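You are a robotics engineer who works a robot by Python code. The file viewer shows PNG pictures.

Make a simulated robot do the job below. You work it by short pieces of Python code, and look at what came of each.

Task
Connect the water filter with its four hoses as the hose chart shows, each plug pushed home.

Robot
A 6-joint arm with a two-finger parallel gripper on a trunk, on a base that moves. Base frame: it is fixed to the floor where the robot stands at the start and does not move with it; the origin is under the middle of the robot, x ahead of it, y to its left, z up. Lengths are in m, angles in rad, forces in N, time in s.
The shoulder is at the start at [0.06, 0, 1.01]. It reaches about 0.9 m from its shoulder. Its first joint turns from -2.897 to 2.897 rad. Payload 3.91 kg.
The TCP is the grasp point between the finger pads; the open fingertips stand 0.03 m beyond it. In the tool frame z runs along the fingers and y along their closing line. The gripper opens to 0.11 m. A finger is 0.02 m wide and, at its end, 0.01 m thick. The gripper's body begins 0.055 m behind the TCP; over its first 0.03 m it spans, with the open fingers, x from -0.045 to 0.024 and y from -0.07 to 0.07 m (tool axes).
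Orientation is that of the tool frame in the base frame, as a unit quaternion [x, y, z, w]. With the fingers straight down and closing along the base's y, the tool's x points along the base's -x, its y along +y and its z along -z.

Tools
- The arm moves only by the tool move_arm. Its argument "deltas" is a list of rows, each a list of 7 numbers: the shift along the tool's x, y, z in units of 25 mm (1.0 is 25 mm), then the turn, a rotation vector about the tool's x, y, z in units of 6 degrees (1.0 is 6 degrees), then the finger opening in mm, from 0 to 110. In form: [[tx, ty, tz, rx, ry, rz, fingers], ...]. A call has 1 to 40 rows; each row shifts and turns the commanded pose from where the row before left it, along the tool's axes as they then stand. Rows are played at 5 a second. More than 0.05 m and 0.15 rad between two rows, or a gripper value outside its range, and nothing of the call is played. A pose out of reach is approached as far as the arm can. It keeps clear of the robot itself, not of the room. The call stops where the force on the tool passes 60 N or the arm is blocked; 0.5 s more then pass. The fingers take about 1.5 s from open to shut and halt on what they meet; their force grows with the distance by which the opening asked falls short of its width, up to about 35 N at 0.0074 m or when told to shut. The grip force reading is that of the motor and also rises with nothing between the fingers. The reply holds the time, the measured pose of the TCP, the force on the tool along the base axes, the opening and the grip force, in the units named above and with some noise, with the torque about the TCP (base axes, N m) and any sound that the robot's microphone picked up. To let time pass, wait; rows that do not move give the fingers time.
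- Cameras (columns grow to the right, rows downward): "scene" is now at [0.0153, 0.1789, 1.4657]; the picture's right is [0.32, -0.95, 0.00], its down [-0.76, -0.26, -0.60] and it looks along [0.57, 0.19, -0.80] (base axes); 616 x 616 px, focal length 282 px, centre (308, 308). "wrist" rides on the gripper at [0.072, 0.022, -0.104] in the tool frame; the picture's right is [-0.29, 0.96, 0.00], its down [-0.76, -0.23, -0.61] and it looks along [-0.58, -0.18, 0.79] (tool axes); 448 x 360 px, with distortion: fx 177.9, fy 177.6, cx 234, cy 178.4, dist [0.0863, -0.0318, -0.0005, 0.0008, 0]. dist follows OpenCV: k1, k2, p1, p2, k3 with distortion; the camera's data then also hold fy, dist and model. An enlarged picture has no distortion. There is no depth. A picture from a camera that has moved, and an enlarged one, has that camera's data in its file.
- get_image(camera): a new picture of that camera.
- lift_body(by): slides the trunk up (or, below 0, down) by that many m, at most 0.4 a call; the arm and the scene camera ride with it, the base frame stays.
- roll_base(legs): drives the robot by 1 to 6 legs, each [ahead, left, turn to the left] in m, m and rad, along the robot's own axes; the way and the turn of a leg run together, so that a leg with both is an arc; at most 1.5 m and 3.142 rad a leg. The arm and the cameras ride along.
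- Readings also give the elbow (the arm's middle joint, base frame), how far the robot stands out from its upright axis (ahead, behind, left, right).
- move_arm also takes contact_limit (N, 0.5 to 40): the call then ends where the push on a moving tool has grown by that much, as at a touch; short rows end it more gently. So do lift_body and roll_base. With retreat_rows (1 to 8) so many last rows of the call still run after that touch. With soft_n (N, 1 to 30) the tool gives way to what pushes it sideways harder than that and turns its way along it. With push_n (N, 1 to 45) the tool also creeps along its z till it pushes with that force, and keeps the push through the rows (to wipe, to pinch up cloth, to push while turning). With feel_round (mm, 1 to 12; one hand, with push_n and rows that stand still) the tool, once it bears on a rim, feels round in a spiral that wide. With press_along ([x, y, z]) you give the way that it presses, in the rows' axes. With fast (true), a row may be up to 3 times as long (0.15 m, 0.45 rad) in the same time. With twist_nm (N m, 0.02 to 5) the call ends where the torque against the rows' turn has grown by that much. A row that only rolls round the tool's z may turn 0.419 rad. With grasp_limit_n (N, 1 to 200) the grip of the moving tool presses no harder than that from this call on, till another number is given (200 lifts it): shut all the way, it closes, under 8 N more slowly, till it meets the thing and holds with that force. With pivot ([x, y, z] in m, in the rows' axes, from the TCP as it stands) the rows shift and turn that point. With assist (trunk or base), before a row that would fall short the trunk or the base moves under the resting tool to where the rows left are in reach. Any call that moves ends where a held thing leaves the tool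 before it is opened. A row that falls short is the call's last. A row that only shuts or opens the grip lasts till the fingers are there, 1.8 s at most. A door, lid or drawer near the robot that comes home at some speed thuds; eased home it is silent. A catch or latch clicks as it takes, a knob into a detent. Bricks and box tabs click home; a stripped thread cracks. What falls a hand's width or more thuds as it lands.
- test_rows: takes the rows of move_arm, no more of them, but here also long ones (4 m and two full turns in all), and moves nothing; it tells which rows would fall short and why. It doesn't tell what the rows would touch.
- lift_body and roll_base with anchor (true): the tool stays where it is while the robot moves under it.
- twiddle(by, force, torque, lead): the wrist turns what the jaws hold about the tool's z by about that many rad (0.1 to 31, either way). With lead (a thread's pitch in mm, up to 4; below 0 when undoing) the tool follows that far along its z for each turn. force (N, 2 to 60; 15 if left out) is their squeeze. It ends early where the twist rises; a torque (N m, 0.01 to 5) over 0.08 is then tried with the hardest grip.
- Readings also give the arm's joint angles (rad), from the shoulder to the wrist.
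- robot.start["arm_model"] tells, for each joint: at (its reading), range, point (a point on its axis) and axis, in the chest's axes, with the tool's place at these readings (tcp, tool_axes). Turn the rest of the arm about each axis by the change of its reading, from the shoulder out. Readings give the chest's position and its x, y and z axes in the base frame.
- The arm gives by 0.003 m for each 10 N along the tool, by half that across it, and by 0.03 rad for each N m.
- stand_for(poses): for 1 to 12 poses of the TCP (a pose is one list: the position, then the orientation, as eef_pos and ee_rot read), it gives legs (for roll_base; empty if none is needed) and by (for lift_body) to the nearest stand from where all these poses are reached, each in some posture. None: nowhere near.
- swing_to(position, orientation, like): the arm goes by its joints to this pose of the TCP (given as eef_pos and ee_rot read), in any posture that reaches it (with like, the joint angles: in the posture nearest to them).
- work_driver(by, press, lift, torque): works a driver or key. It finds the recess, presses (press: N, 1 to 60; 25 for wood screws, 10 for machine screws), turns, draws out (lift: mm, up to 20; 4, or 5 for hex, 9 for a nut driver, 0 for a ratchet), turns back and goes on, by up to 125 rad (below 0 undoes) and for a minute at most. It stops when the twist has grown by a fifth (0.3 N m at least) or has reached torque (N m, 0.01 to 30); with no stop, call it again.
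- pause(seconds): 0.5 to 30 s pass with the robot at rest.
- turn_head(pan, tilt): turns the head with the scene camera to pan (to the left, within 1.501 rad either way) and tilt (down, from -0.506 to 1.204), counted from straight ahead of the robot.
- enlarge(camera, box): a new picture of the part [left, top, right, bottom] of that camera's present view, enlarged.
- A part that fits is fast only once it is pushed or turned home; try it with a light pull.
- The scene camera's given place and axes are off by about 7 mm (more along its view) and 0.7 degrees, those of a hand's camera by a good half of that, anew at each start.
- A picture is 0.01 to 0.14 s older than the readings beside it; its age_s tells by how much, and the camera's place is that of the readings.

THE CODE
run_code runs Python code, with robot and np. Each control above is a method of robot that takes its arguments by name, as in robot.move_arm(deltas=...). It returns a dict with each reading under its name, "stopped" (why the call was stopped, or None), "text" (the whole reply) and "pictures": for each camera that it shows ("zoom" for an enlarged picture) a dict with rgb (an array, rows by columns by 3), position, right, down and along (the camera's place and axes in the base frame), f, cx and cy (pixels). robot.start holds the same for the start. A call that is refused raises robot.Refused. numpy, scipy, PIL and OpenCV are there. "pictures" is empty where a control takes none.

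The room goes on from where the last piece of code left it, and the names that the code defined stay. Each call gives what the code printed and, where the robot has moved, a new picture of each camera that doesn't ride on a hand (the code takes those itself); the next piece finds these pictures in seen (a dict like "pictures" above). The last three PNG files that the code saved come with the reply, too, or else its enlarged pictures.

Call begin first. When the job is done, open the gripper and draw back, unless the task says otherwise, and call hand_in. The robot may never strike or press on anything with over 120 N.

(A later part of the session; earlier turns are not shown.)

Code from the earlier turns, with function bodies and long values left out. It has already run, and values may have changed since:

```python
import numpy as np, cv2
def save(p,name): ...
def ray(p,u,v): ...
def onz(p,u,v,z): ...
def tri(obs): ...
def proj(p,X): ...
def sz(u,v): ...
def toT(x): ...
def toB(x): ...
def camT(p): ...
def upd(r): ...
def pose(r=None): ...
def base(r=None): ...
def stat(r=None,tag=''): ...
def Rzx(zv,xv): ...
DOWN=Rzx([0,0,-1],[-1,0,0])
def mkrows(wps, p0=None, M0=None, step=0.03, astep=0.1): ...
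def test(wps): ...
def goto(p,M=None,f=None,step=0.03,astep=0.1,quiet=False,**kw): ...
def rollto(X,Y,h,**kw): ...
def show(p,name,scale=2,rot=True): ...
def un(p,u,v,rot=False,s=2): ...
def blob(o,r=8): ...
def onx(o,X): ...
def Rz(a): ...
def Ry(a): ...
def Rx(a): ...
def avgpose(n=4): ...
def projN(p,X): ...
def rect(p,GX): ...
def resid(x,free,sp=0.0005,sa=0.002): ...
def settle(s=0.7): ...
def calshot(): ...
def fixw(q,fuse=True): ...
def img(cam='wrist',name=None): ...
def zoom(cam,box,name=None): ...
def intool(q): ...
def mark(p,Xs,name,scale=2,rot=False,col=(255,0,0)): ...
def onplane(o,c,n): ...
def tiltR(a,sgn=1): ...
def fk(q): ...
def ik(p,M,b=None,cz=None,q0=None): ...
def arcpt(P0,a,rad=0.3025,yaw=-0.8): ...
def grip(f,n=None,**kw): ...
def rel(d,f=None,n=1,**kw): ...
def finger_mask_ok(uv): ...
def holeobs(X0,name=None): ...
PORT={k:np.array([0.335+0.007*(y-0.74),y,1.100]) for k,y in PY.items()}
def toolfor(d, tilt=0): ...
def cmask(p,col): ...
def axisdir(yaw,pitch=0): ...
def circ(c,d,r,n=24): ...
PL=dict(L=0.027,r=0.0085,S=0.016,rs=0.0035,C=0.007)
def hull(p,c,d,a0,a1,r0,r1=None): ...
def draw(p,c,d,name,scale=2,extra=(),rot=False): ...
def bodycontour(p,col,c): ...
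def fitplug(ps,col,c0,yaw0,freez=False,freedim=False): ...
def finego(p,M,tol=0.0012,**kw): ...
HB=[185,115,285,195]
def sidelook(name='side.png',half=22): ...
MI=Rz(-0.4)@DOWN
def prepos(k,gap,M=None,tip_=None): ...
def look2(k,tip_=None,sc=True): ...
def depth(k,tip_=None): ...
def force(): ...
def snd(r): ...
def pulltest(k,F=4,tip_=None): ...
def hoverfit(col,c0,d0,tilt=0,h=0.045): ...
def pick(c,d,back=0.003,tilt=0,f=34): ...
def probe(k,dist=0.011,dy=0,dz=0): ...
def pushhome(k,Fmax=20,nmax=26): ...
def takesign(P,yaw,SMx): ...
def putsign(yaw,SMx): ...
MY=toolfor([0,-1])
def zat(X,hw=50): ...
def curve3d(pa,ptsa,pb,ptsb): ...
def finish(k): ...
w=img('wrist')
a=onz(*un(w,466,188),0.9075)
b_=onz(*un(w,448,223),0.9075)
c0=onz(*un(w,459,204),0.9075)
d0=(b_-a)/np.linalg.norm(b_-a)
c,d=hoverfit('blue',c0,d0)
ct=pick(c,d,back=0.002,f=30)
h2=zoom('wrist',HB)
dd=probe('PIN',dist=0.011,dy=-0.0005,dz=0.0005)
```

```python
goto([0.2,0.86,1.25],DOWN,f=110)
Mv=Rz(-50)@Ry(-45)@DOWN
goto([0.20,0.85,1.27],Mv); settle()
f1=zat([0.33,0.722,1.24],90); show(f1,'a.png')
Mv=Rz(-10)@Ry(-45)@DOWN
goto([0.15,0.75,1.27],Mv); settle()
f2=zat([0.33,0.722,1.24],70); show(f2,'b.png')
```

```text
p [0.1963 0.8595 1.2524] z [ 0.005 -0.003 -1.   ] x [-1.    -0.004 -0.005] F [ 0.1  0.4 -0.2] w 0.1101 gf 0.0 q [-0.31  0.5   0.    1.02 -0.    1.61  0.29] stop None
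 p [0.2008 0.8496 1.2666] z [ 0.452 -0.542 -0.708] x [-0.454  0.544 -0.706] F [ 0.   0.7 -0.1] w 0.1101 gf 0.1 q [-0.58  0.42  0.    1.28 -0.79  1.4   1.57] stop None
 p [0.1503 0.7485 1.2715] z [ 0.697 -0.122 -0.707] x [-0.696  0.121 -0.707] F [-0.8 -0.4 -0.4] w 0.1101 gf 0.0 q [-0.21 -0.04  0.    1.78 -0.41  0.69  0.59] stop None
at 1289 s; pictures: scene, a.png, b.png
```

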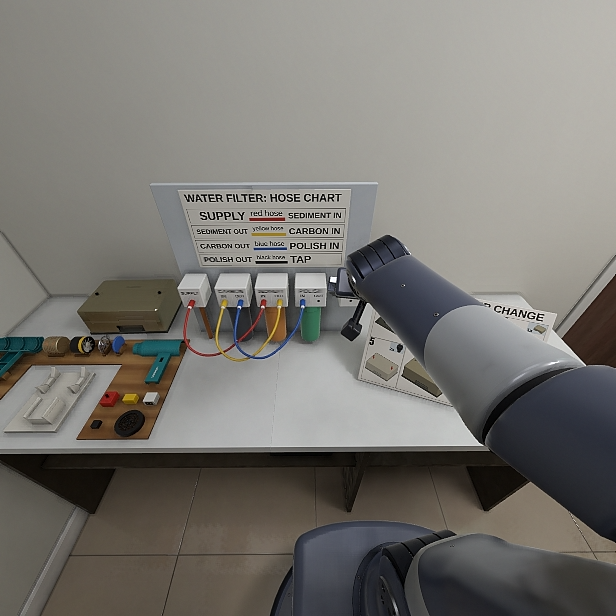

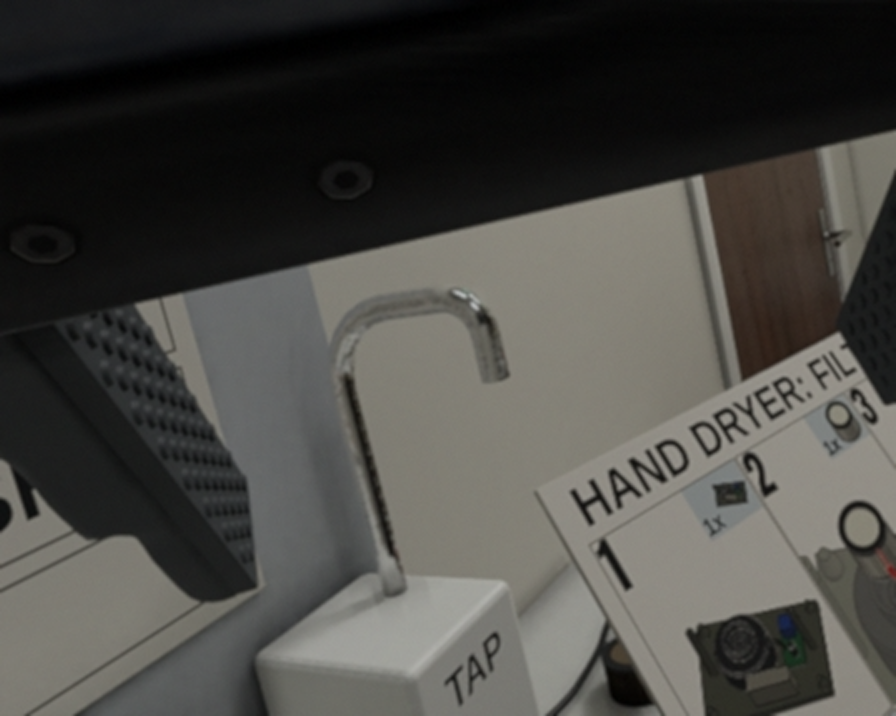

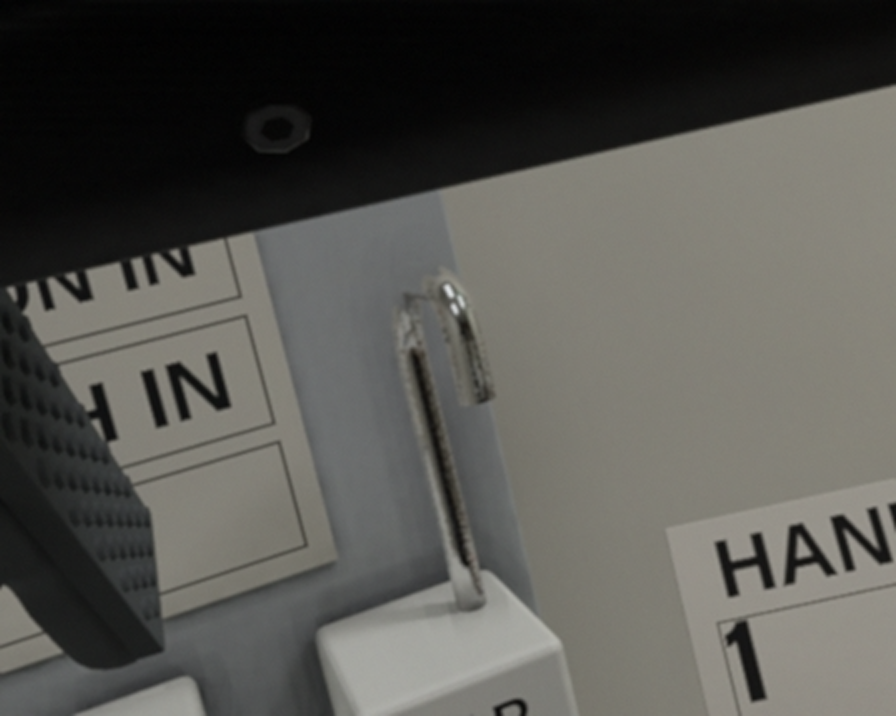

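```python
sp,e=tri([un(f1,496,379,True),un(f2,478,400,True)]); print('spout',sp,e)
print('riser',tri([un(f1,394,590,True),un(f2,470,603,True)]),'sign2 TL',tri([un(f1,536,491,True),un(f2,667,529,True)]))
for t in (30,35,40,45):
    M=toolfor([1,0],t); a=np.radians(t); e_=(0.0075-0.0105*np.sin(a))/np.cos(a)
    P=PORT['TAP']-np.array([0.0127+0.003,0,0])-M[:,2]*(0.03-e_)
    print(t,'spout in tool',M.T@(sp-P), 'pick ik',ik(np.array([0.517,0.153,0.9075])-toolfor([0,-1],t)[:,2]*0.03,toolfor([0,-1],t),b=np.array([0.22,-0.32,1.1]),cz=1.14,q0=[0,1.2,0,0.6,0.3,1.7,2.4]))
goto([0.05,0.72,1.27],DOWN,f=44)
```

```text
spout [0.3087 0.7199 1.2298] [0.0003, 0.0003]
riser (array([0.3791, 0.7195, 1.1487]), [0.0004, 0.0004]) sign2 TL (array([0.343 , 0.6612, 1.164 ]), [0.0005, 0.0005])
30 spout in tool [-0.0557 -0.0161 -0.0903] pick ik (array([-0.01,  1.18,  0.  ,  0.91, -0.23,  1.52,  2.74]), 0.0, array([0.394, 0.024, 1.305]), array([0.517, 0.271, 1.111]))
35 spout in tool [-0.0658 -0.0161 -0.0842] pick ik (array([-0.02,  1.24,  0.  ,  0.82, -0.25,  1.64,  2.75]), 0.0, array([0.394, 0.034, 1.286]), array([0.517, 0.288, 1.1  ]))
40 spout in tool [-0.0753 -0.0161 -0.0772] pick ik (array([-0.03,  1.31,  0.  ,  0.72, -0.28,  1.75,  2.74]), 0.0, array([0.394, 0.044, 1.264]), array([0.517, 0.304, 1.087]))
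45 spout in tool [-0.0843 -0.0161 -0.0694] pick ik (array([-0.04,  1.38,  0.  ,  0.62, -0.31,  1.87,  2.73]), 0.0, array([0.394, 0.052, 1.24 ]), array([0.517, 0.319, 1.074]))
 p [0.0508 0.7197 1.2698] z [ 0.001  0.004 -1.   ] x [-1.     0.    -0.001] F [ 1.1  0.2 -0.3] w 0.0441 gf 0.0 q [-0.02  0.04  0.    1.53  0.    1.57  0.  ] stop None
at 1291 s; pictures: scene
```

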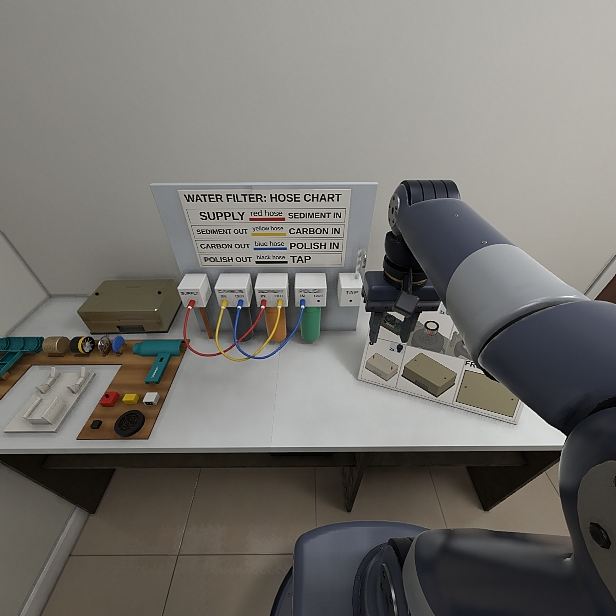

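```python
upd(robot.roll_base(legs=[[-0.18,0,0]]))
rollto(-0.51,0.71,-1.57)
rollto(-0.50,-0.42,0.0)
rollto(0.17,-0.42,1.1)
rollto(0.21,-0.34,1.1)
goto([0.45,0.05,1.15],Rz(-20)@DOWN,f=44)
goto([0.51,0.15,1.04],MY); settle()
bz=zat([0.517,0.151,0.9075],60); show(bz,'c.png',rot=False)
c,d=hoverfit('black',np.array([0.516,0.150,0.9075]),np.array([0,-1.,0]))
```

```text
base [-0.5076  0.7106 -1.5864] None
base [-0.5127 -0.4456  0.0046] None
base [ 0.166  -0.4239  1.0576] None
base [ 0.2092 -0.3366  1.1016] None
 p [0.45   0.0507 1.1507] z [-0.004 -0.002 -1.   ] x [-0.94   0.34   0.003] F [-0.8 -0.   0.5] w 0.0441 gf 0.1 q [0.1  0.33 0.   1.57 0.   1.24 1.35] stop None
 p [0.5119 0.1496 1.041 ] z [ 0.006  0.006 -1.   ] x [-0.     1.     0.006] F [0.2 0.4 0.1] w 0.0441 gf 0.0 q [ 0.09  0.75  0.    1.29 -0.    1.09  2.58] stop None
fit [ 0.5179  0.1599  0.9137 -1.5015  0.4402  0.0403  0.0077] yaw -86.0 rms px 93.27
 p [0.5155 0.1108 0.9766] z [ 0.002 -0.001 -1.   ] x [-0.     1.    -0.001] F [ 0.1  0.4 -0.1] w 0.0441 gf 0.1 q [ 0.14  0.8   0.    1.44 -0.    0.9   2.53] stop None
at 1326 s; pictures: scene, c.png, a.png, b.png
```

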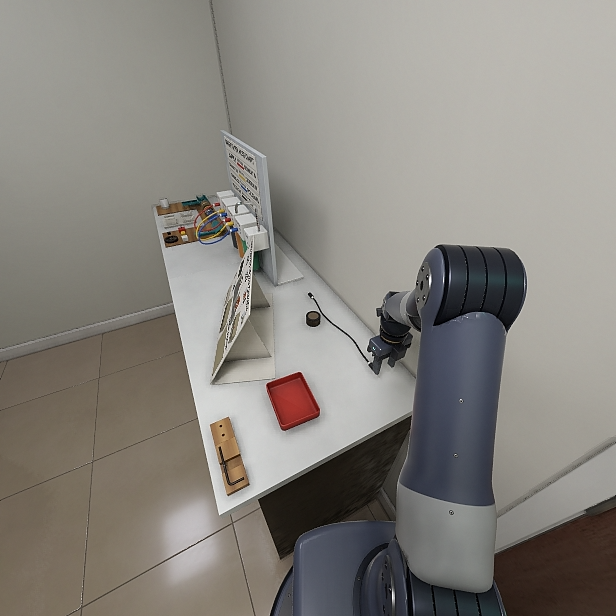

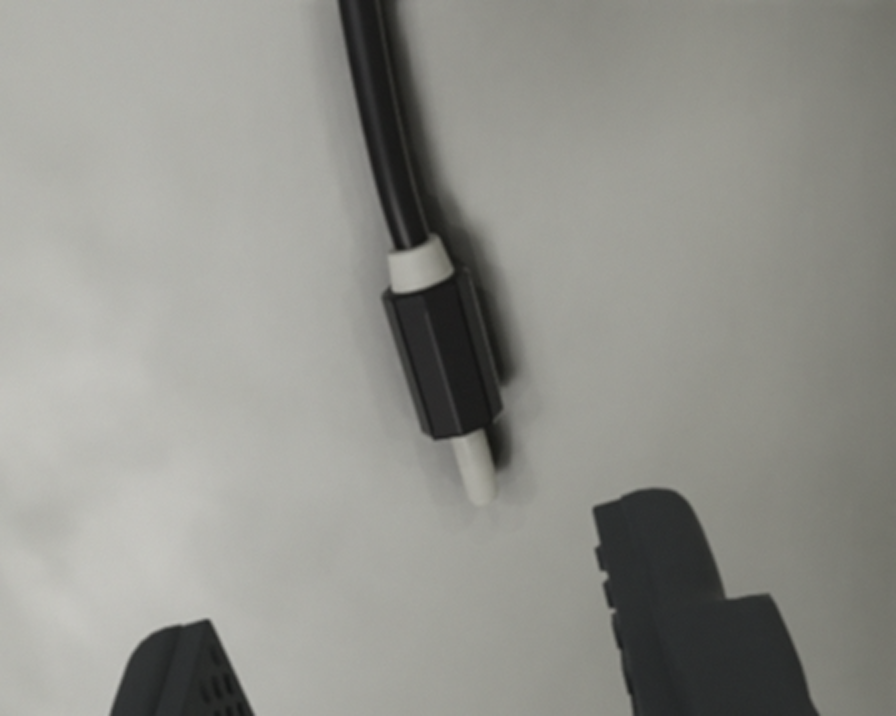

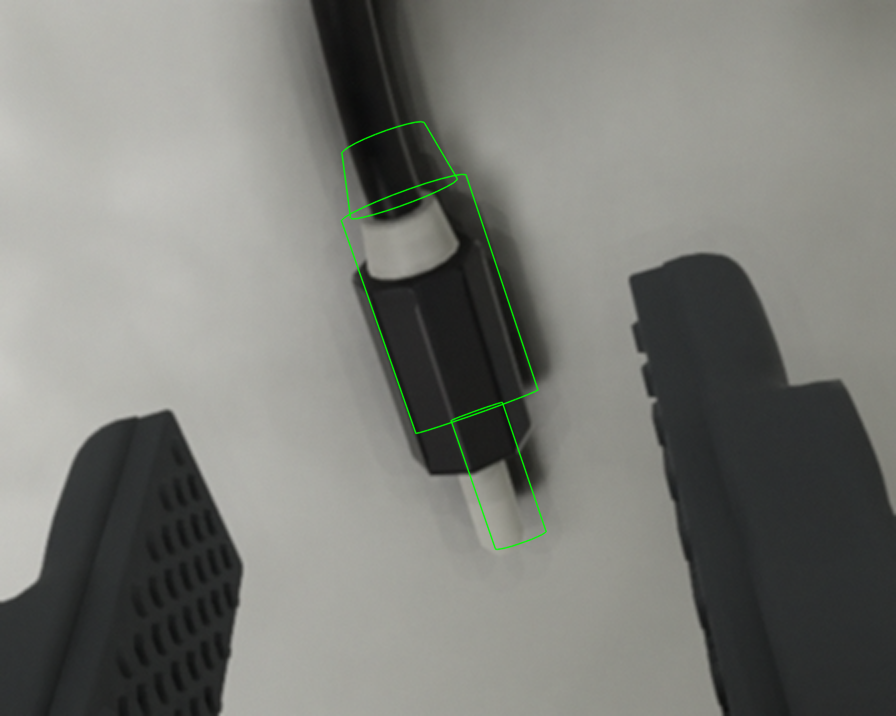

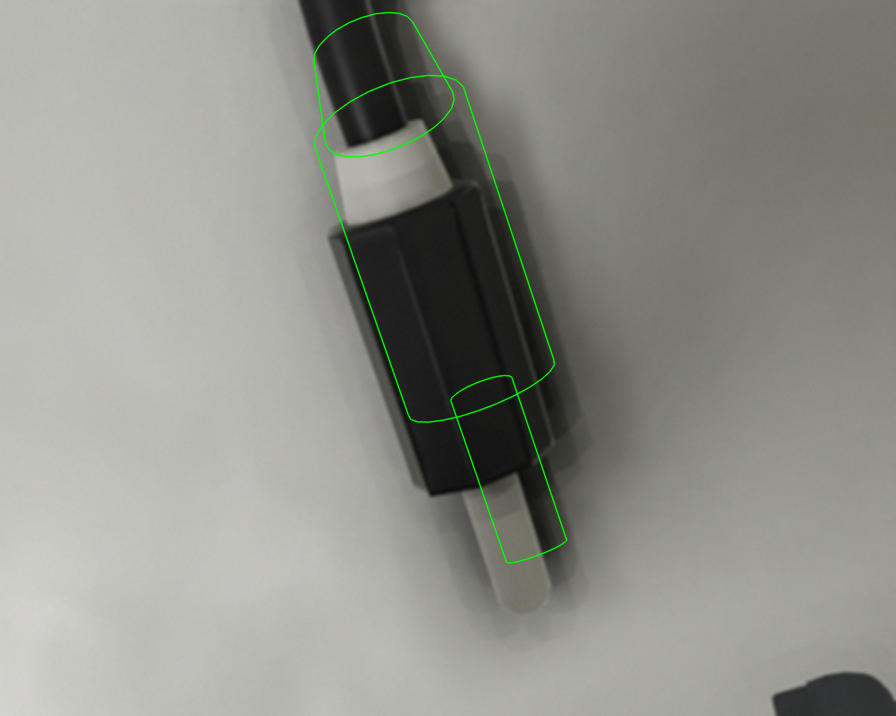

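```python
def manual(z,col_uv,tip_uv,name='a.png'):
    a=onz(*un(z,*col_uv),0.9075); b_=onz(*un(z,*tip_uv),0.9075); L=np.linalg.norm(b_-a); d=(b_-a)/L
    c=(a+b_)/2-d*(PL['S']-0.0062)/2
    print('len',L,'c',c,'yaw',np.degrees(np.arctan2(d[1],d[0]))); draw(z,c,d,name); return c,d
z2=zat(np.array([0.516,0.150,0.9075]))
c,d=manual(z2,(378,135),(526,610))
c1,d1=manual(bz,(413,246),(484,502),'b.png')
```

```text
len 0.04855944227895065 c [0.515  0.1512 0.9075] yaw -91.49940890614502
len 0.04785379457568965 c [0.5156 0.1511 0.9075] yaw -91.34825095746642
at 1326 s; pictures: a.png, b.png
```

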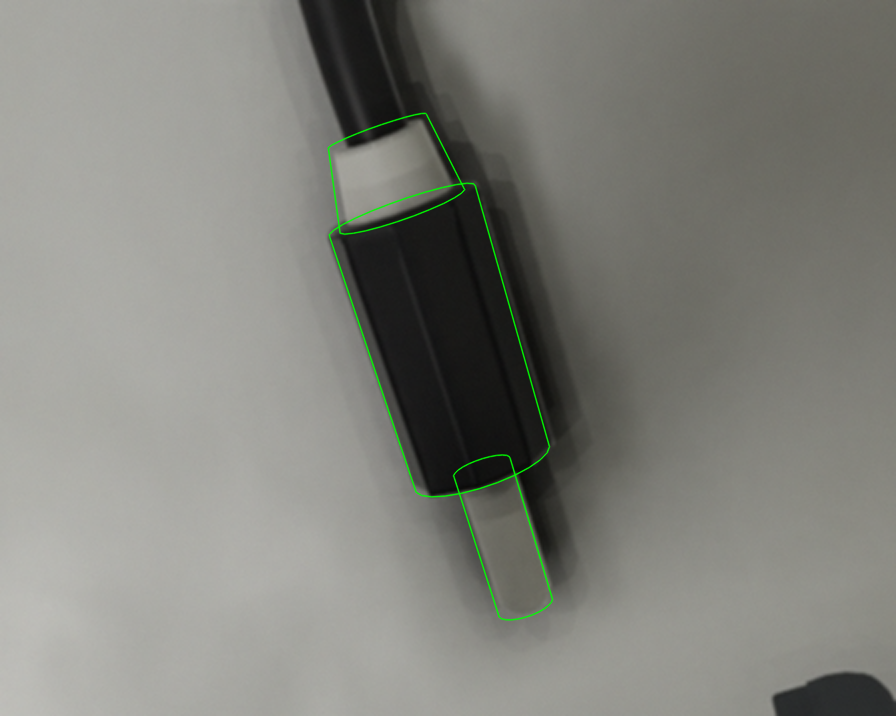

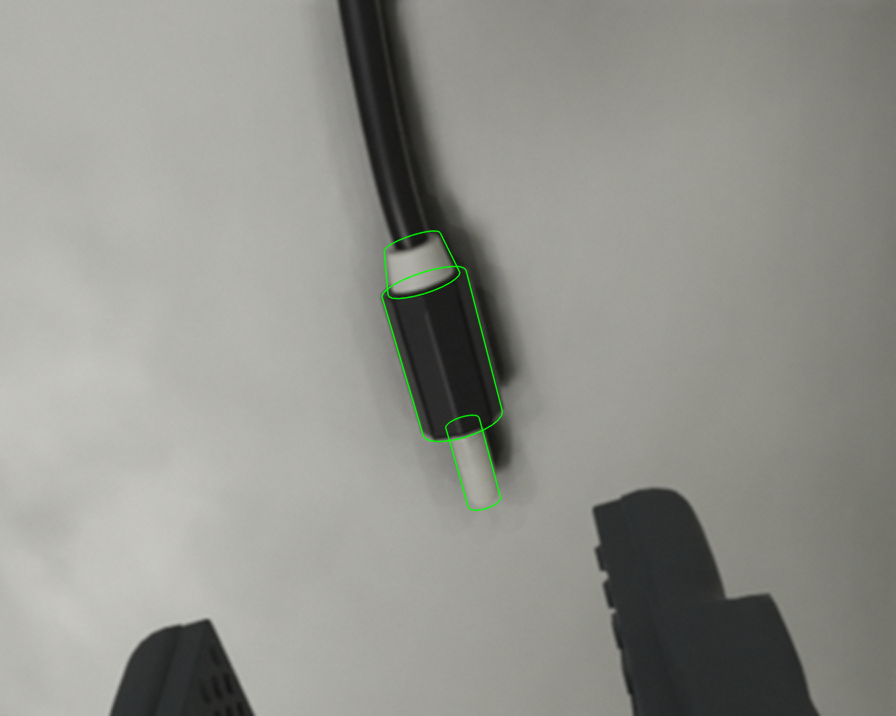

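```python
c=np.array([0.5154,0.1514,0.9075]); d=axisdir(np.radians(-91.2))
Mt=toolfor(d,38)
print(ik(c-Mt[:,2]*0.03+[0,0,0.04],Mt),ik(c-Mt[:,2]*0.03,Mt))
goto(c-Mt[:,2]*0.03+[0,0,0.045],Mt,f=32)
ct=pick(c,d,back=0.0,tilt=38,f=32)
p,M=pose(); dt=M.T@d; print('dir in tool',dt)
h3=zoom('wrist',HB); draw(intool(h3),np.array([ct[0],0.0008,ct[2]]),dt,'a.png')
rel([0,0.003,0.04],n=4); settle()
h4=zoom('wrist',HB); draw(intool(h4),np.array([ct[0],0.0008,ct[2]]),dt,'b.png')
```

```text
(array([-0.02,  1.27,  0.  ,  0.65, -0.27,  1.83,  2.72]), 0.0, array([0.385, 0.021, 1.275]), array([0.518, 0.296, 1.133])) (array([-0.02,  1.34,  0.  ,  0.64, -0.27,  1.78,  2.74]), 0.0, array([0.389, 0.029, 1.252]), array([0.518, 0.296, 1.093]))
 p [0.5164 0.1703 0.9738] z [-0.021 -0.616 -0.788] x [ 0.011  0.788 -0.616] F [-1.   0.5  0.3] w 0.0319 gf 0.1 q [-0.02  1.27  0.    0.64 -0.26  1.84  2.72] stop None
 p [0.5154 0.1702 0.9293] z [-0.009 -0.616 -0.787] x [ 0.018  0.787 -0.616] F [0.4 0.2 0.1] w 0.0319 gf 0.1 q [-0.02  1.34  0.    0.64 -0.27  1.77  2.74] stop stopped in row 13: the force on the tool changed by as much as was asked; the commanded pose now lies on the row's line, as far along as the tool got
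 p [0.5159 0.1703 0.9293] z [-0.01  -0.619 -0.785] x [ 0.017  0.785 -0.619] F [-1.6 -0.5  2.9] w 0.0142 gf 33.3 q [-0.02  1.34  0.    0.63 -0.27  1.78  2.74] stop None
plug in tool [-0.0013 -0.0002  0.0288]
dir in tool [-0.7851 -0.0012  0.6194]
at 1338 s; pictures: scene, a.png, b.png
```

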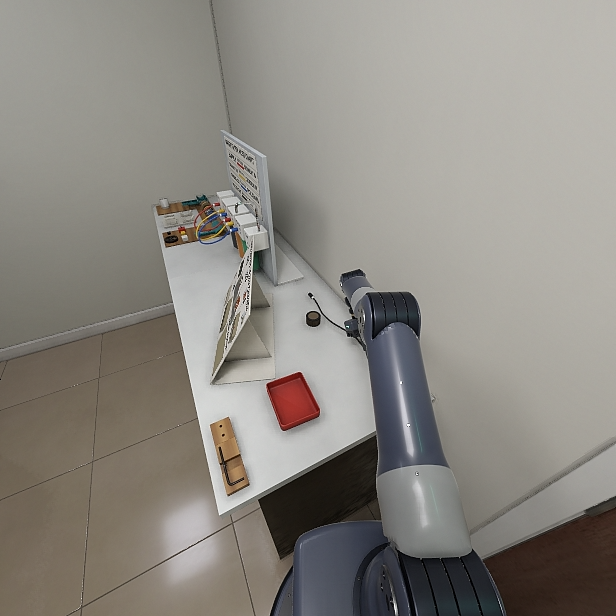

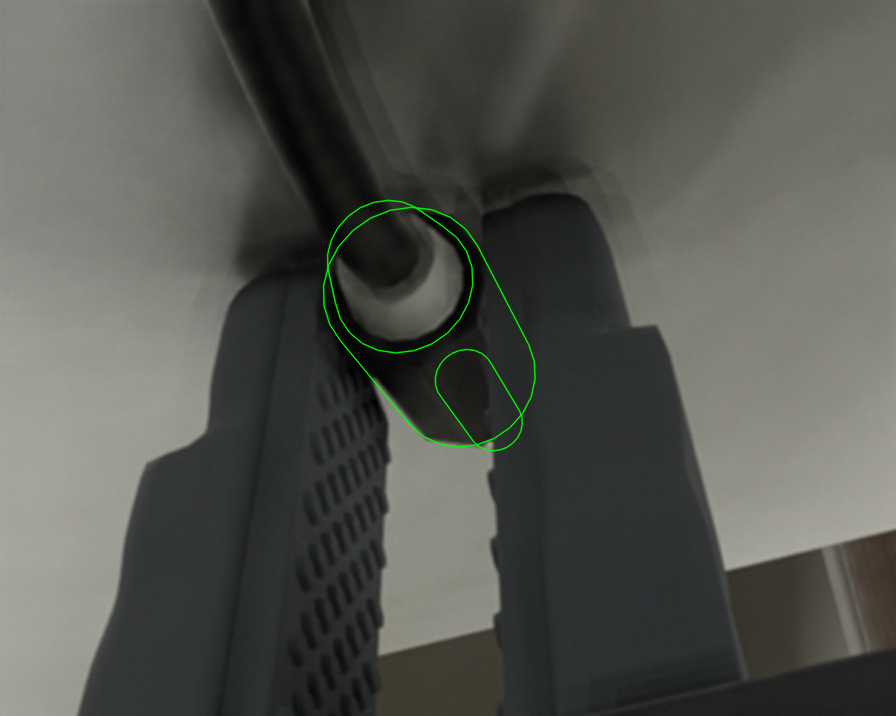

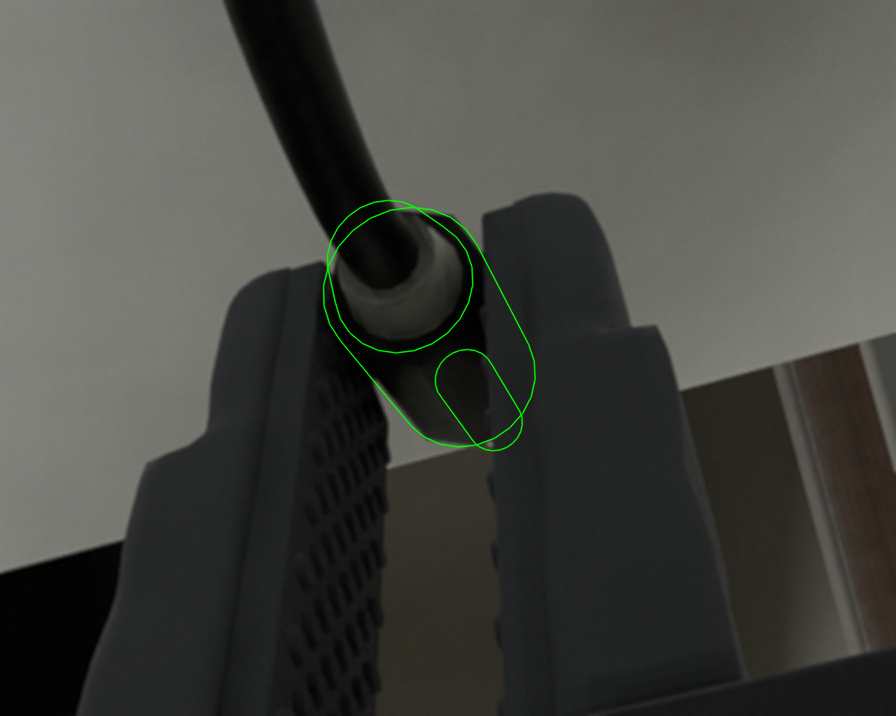

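```python
ctK,dtK=np.array([ct[0],0.0012,ct[2]]),dt.copy(); dtK[1]=0; dtK/=np.linalg.norm(dtK)
goto([0.52,0.17,1.05],toolfor([0,-1],15),step=0.012)
goto([0.52,0.17,1.17],Ry(-15)@MY,step=0.012)
goto([0.50,0.12,1.35],Rx(10)@Ry(-30)@MY,step=0.01)
goto([0.42,0.0,1.37],Ry(-20)@MY,step=0.01); settle(1.0)
h5=zoom('wrist',HB); draw(intool(h5),ctK,dtK,'b.png')
```

```text
p [0.5218 0.1695 1.0496] z [-0.002 -0.253 -0.967] x [ 0.001  0.967 -0.253] F [ 0.2 -0.9 -0.3] w 0.0142 gf 33.4 q [ 0.04  0.92  0.    0.98 -0.12  1.47  2.66] stop None
 p [0.5195 0.1694 1.1693] z [ 0.259 -0.    -0.966] x [-0.001  1.    -0.001] F [0.  0.6 0.3] w 0.0142 gf 33.8 q [-0.01  0.61  0.    1.13 -0.24  1.29  2.73] stop None
 p [0.4999 0.1207 1.3511] z [ 0.499  0.148 -0.854] x [0.004 0.985 0.173] F [-0.7  0.   0.4] w 0.0142 gf 33.6 q [-0.07  0.28  0.    1.12 -0.42  1.39  2.79] stop None
 p [ 0.4191 -0.0018  1.3693] z [ 0.349 -0.002 -0.937] x [ 0.     1.    -0.002] F [-0.  -0.1 -0.2] w 0.0141 gf 32.9 q [-0.1   0.01  0.    1.3  -0.33  1.69  2.7 ] stop None
at 1352 s; pictures: scene, b.png
```

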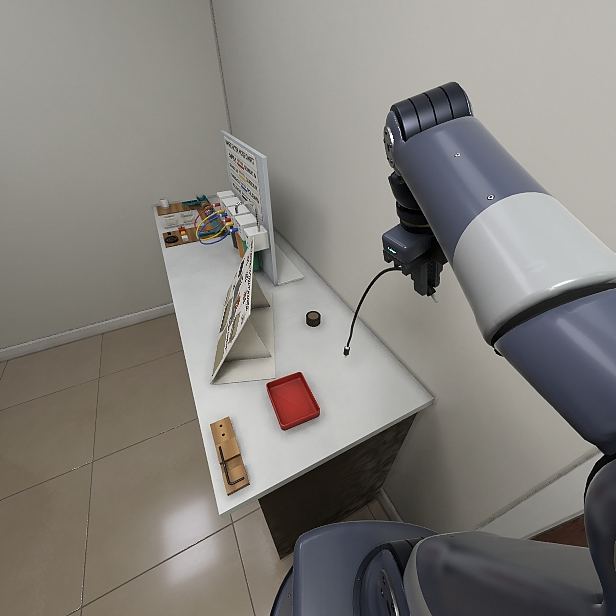

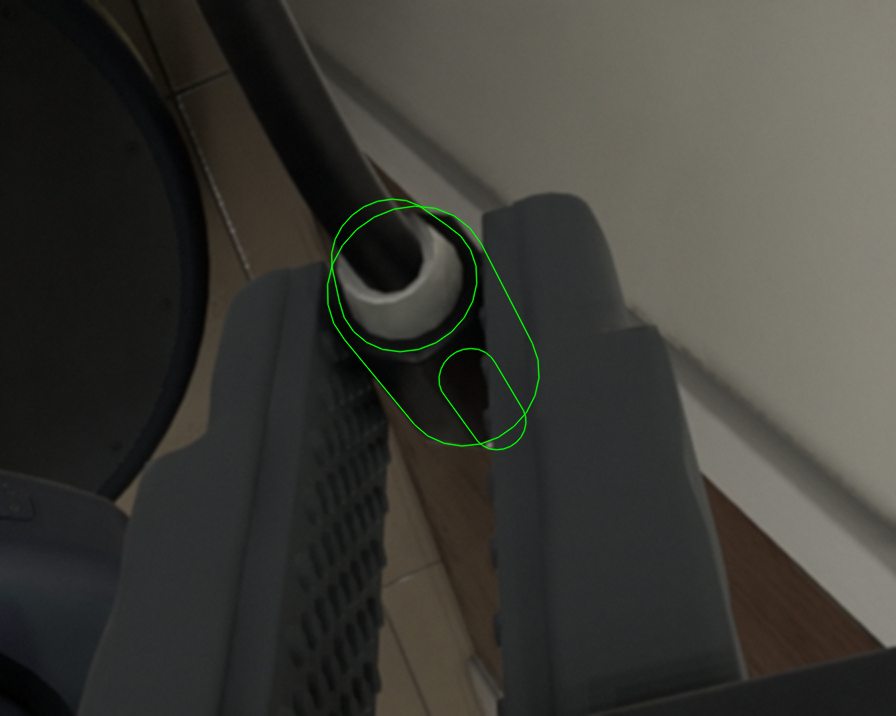

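```python
goto([0.40,-0.02,1.365],toolfor([0.77,0.64],30),step=0.012,astep=0.06)
rollto(-0.56,-0.38,1.1)
rollto(-0.60,0.85,1.1)
b=base(); upd(robot.roll_base(legs=[[0,0,float(-b[2])]])); b=base()
def tk(yaw): return Rz(yaw)@toolfor([1,0],38.3)
goto([b[0]+0.42,b[1],1.355],tk(-55),step=0.015,astep=0.06)
rollto(-0.33,0.85,0.0)
goto([0.16,0.86,1.34],tk(-55),step=0.01,astep=0.06); settle(1.5); img('scene','a.png')
goto([0.17,0.845,1.27],tk(-55),step=0.008,astep=0.04); settle(); img('scene','b.png')
goto([0.21,0.785,1.19],tk(-42),step=0.008,astep=0.04); settle(); img('scene','c.png')
```

```text
p [ 0.401  -0.0194  1.3633] z [ 0.378  0.323 -0.868] x [-0.667 -0.555 -0.497] F [0.4 0.5 0. ] w 0.0143 gf 33.8 q [-0.06 -0.24  0.    1.55 -0.22  1.36  0.46] stop None
base [-0.5551 -0.3876  1.1126] None
base [-0.6049  0.8459  1.1016] None
 p [-0.1807  0.8437  1.3544] z [ 0.36  -0.508 -0.782] x [-0.452  0.639 -0.623] F [ 0.4  0.6 -0.4] w 0.0142 gf 33.4 q [-0.35 -0.    0.    1.45 -0.64  1.5   1.28] stop None
base [-0.3379  0.8487 -0.0004] None
 p [0.158  0.8621 1.3396] z [ 0.358 -0.51  -0.782] x [-0.452  0.639 -0.623] F [-0.1 -0.  -0.2] w 0.0143 gf 34.3 q [-0.31  0.2   0.    1.29 -0.64  1.44  1.27] stop None
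 p [0.1717 0.843  1.2683] z [ 0.354 -0.504 -0.788] x [-0.449  0.648 -0.616] F [-0.2  0.2 -0.6] w 0.0143 gf 33.7 q [-0.26  0.24  0.    1.45 -0.65  1.25  1.36] stop None
 p [0.2113 0.7855 1.1919] z [ 0.459 -0.416 -0.785] x [-0.586  0.523 -0.619] F [ 0.3 -0.1 -1.5] w 0.0143 gf 33.9 q [-0.06  0.32  0.    1.59 -0.64  0.83  1.12] stop None
at 1421 s; pictures: scene, a.png, b.png, c.png
```

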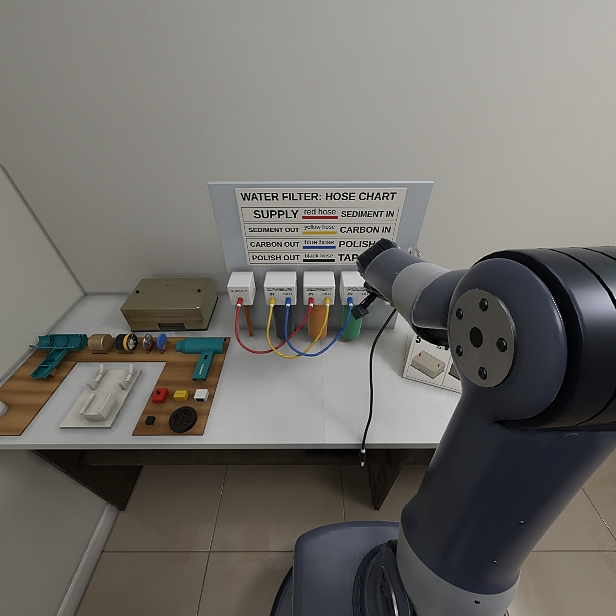

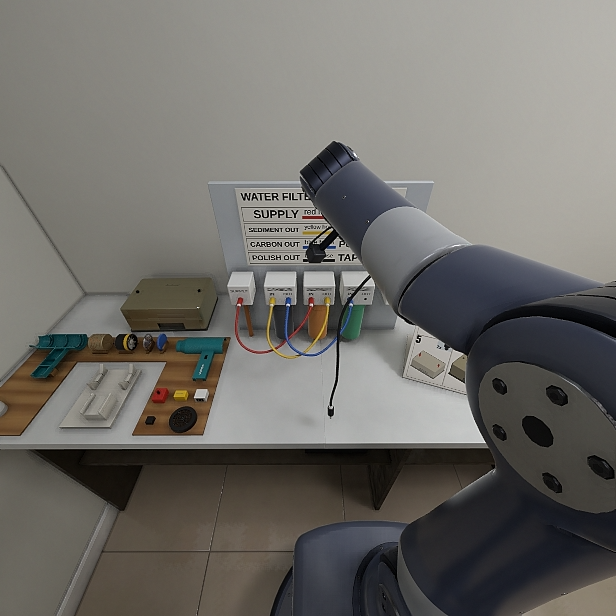

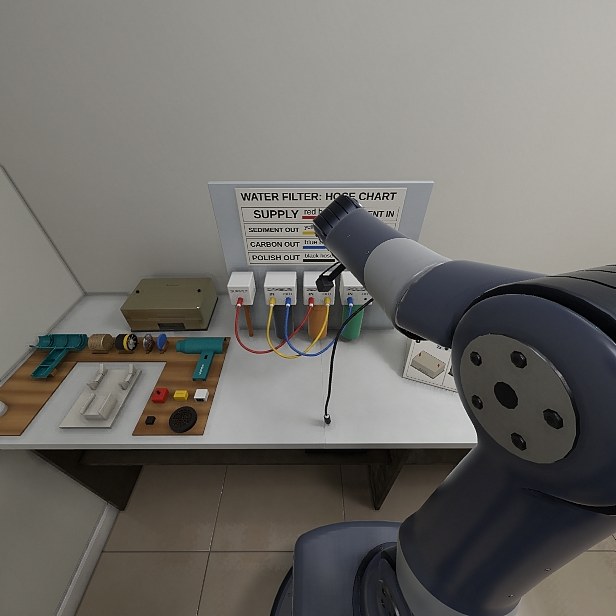

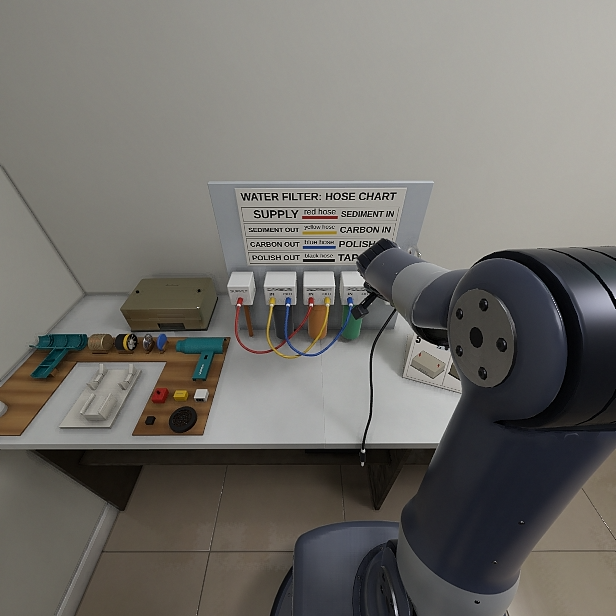

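```python
MT=tk(-0.4); tip=ctK+0.028*dtK; print(tip, MT@dtK)
Pp=prepos('TAP',0.05,MT); print(Pp,ik(Pp,MT),ik(prepos('TAP',-0.016,MT),MT))
goto(Pp+[0,0.005,0.01],MT,step=0.008,astep=0.04,contact_limit=4)
finego(prepos('TAP',0.02,MT),MT,step=0.004,contact_limit=3); settle(); stat(); print(depth('TAP'))
z=look2('TAP')
```

```text
[-0.0233  0.0012  0.0461] [ 1.     -0.007   0.0005]
[0.2381 0.7355 1.1218] (array([ 0.28,  0.45,  0.  ,  1.66,  0.42,  0.42, -0.61]), 0.0, array([-0.152,  0.812,  1.48 ]), array([0.111, 0.736, 1.283])) (array([ 0.24,  0.6 ,  0.  ,  1.43,  0.31,  0.48, -0.47]), 0.0, array([-0.103,  0.805,  1.457]), array([0.177, 0.736, 1.283]))
 p [0.2389 0.7404 1.1315] z [ 0.624 -0.003 -0.782] x [-0.782  0.005 -0.624] F [-0.5 -0.4 -0.9] w 0.0143 gf 34.7 q [ 0.27  0.43  0.    1.66  0.4   0.43 -0.58] stop None
 p [0.2672 0.7358 1.1213] z [ 0.616 -0.006 -0.788] x [-0.788  0.007 -0.616] F [ 0.2 -0.3 -0.4] w 0.0142 gf 33.6 q [ 0.26  0.51  0.    1.56  0.37  0.45 -0.55] stop None
[-21.    0.5  -0.7]
tip-port mm [-20.2   0.4  -0.5]
at 1429 s; pictures: scene, a.png, b.png
```

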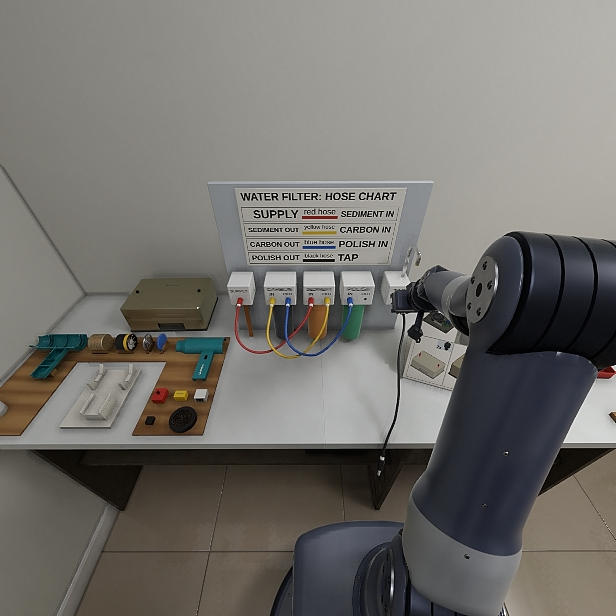

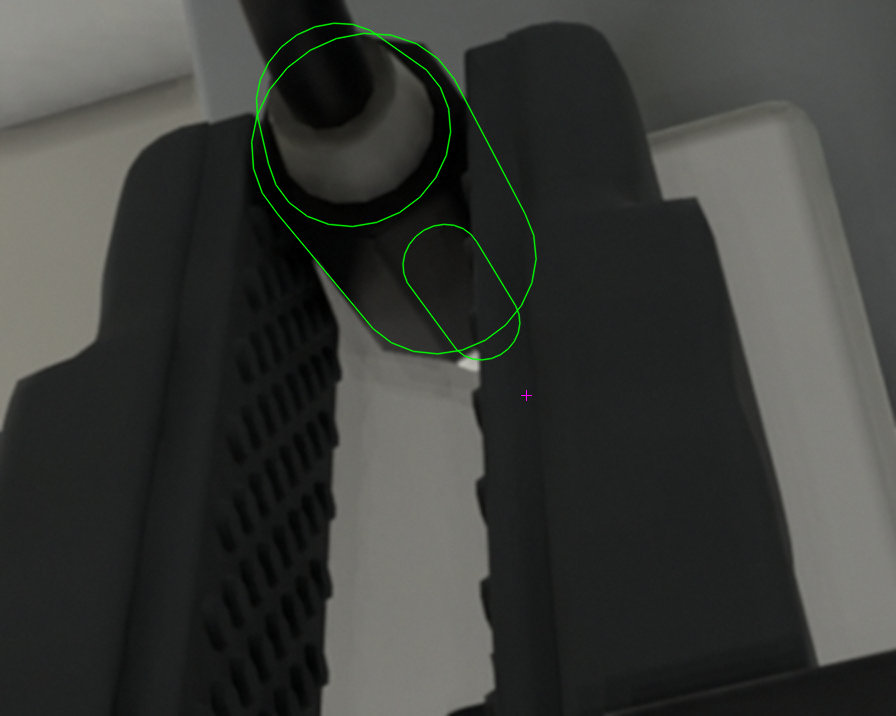

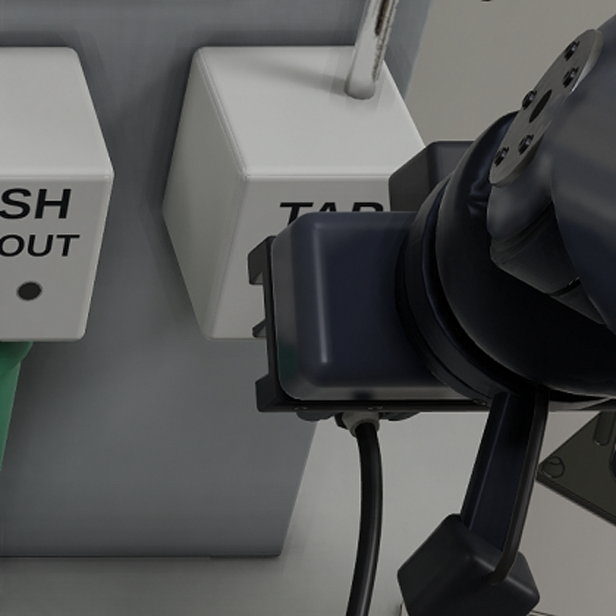

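```python
tip=tip+MT.T@np.array([0,0,0.0007])
finego(prepos('TAP',0.004,MT),MT,step=0.003,contact_limit=3); settle(); print(depth('TAP'))
z=look2('TAP',sc=False)
e=(z['p']+z['M']@tip-PORT['TAP'])
dd=probe('TAP',dist=0.011,dy=float(-0.7*e[1]),dz=float(-0.7*e[2]))
z=look2('TAP',sc=False)
s_=img('scene'); uv=proj(s_,sp); zoom('scene',[uv[0]-40,uv[1]-40,uv[0]+40,uv[1]+40],'b.png');
```

```text
[-4.6 -0.3 -0.5]
tip-port mm [-3.8 -1.1 -0.8]
probe True [ 3.3  0.3 -1.2] [ 0.1  2.5 -1.5] []
tip-port mm [ 3.7  1.8 -0.8]
at 1435 s; pictures: scene, a.png, b.png
```

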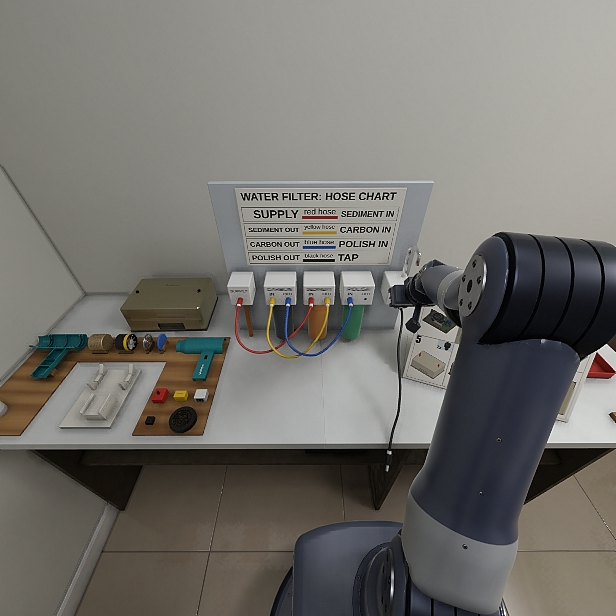

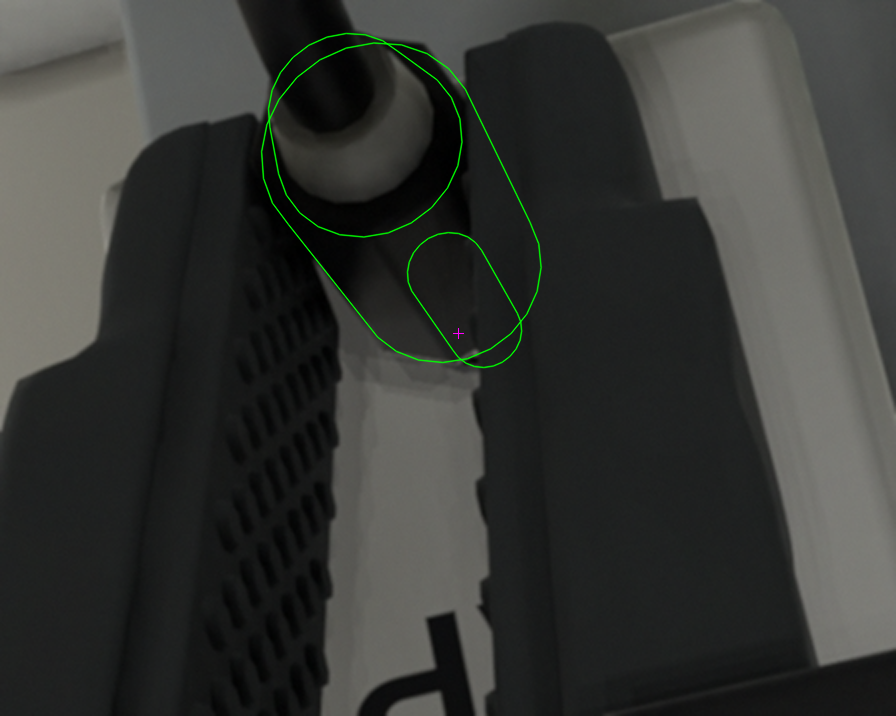

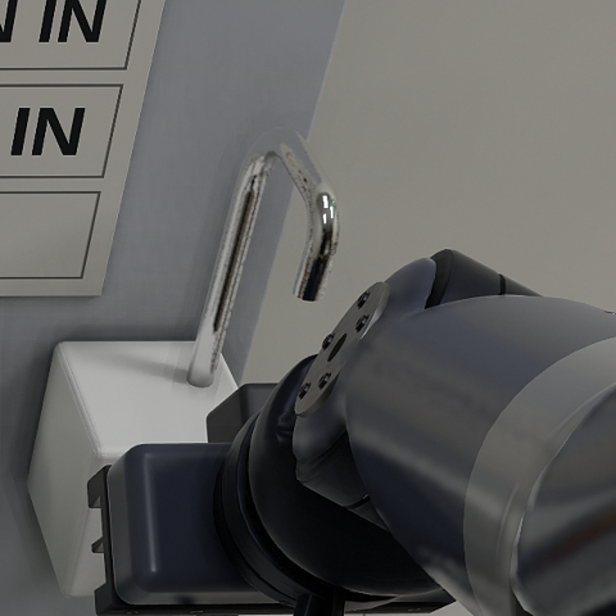

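```python
ok=pushhome('TAP'); print('snap',ok)
z=look2('TAP',sc=False)
s_=img('scene'); uv=proj(s_,sp); zoom('scene',[uv[0]-40,uv[1]-40,uv[0]+40,uv[1]+40],'b.png');
```

```text
[ 3.3  0.2 -1.2] [-3.7  3.4 -1.6] [] 
[ 3.3  1.2 -1.3] [-5.5  0.3 -0.6] [] 
[ 5.3  1.9 -0.3] [-3.5  2.  -2.6] [] 
[ 6.5  1.1 -0.3] [-3.4  2.1 -1.1] [] 
[ 6.6  1.  -0.3] [-5.9 -0.2 -1.2] [] 
[ 7.1  0.3 -0.1] [-9.8  0.5  1. ] [] 
[7.9 2.1 0.1] [-11.6  -0.   -1.6] [] 
[ 9.6  1.2 -1. ] [-13.1   0.2   0.9] [] 
[11.3  1.9 -0.7] [-13.8  -0.3   0.5] [] 
[12.6  1.9  0.4] [-13.3  -0.2   1.5] ['heard: snap'] 
[13.5  2.4 -1.1] [-16.6   0.3   0.1] [] 
[13.5  2.2 -1.2] [-18.9  -0.8   1.9] [] 
[13.6  2.3 -1.1] [-22.5  -0.1   0.2] [] 
snap True
tip-port mm [14.   1.6  0.2]
at 1448 s; pictures: scene, a.png, b.png
```

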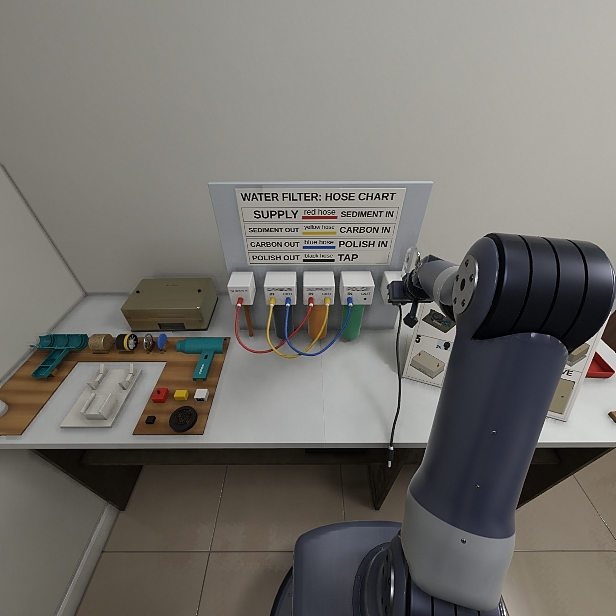

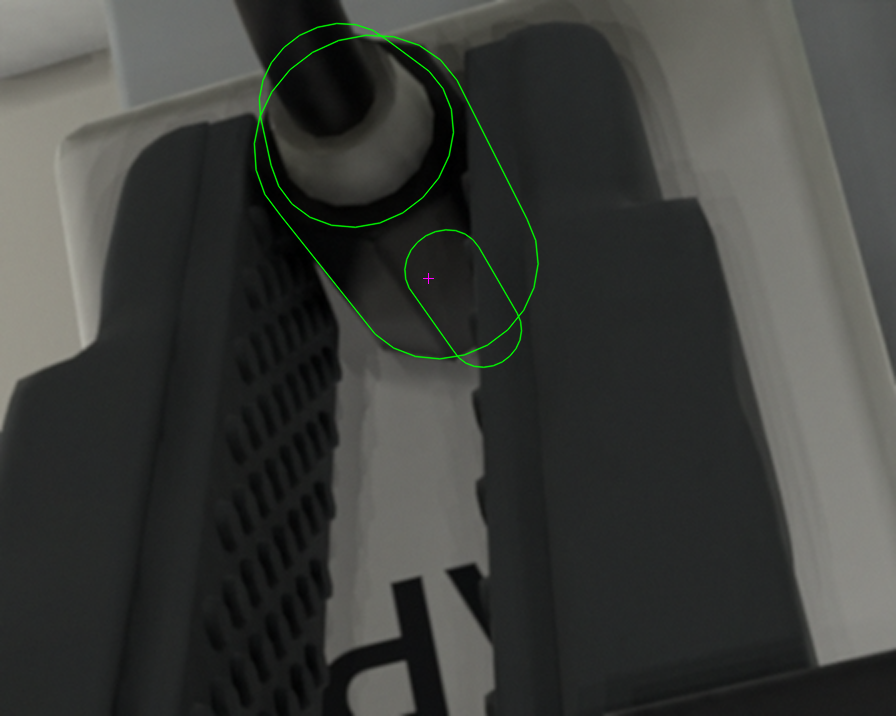

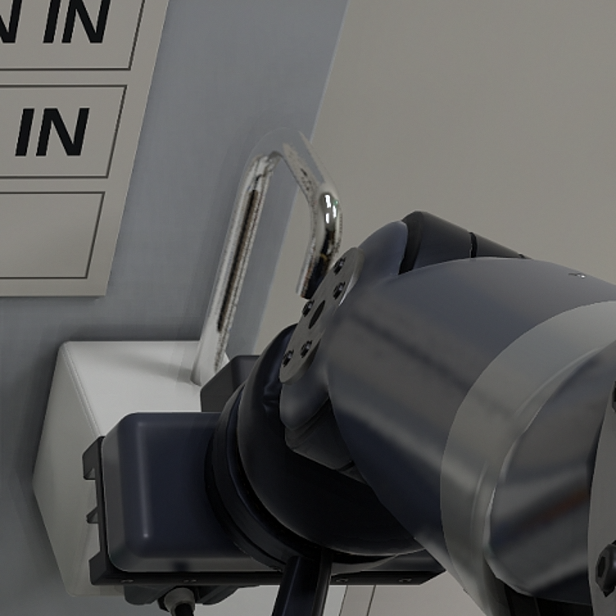

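```python
pulltest('TAP')
grip(30,4); rel([-0.04,0,0.03],n=6); settle()
z=zoom('wrist',[190,90,290,170]); show(z,'a.png')
rel([-0.08,0.0,0.04],n=5)
goto([0.04,0.76,1.16],DOWN,f=70); settle()
w=img('wrist'); show(w,'w.png',rot=False); s8=img('scene')
```

```text
relax [13.7  2.3 -0.5] [-5.7 -0.3  1.3]
pull [13.7  2.2 -0.5] [-4.8 -0.6  0.4]
pull [13.7  2.3 -0.3] [-2.1  1.   1.3]
pull [13.6  2.2 -0.2] [ 2.7 -0.3  1.6]
pull [13.5  2.3 -0.3] [5.1 0.  2. ]
rest [13.6  2.2 -0.3] [ 1.7 -0.1  1.5]
 p [0.0417 0.7601 1.1633] z [-0.004  0.001 -1.   ] x [-1.     0.     0.004] F [ 0.3  0.1 -0.6] w 0.0697 gf 0.0 q [ 0.27  0.14  0.    1.76  0.    1.25 -0.28] stop None
at 1462 s; pictures: scene, a.png, w.png
```

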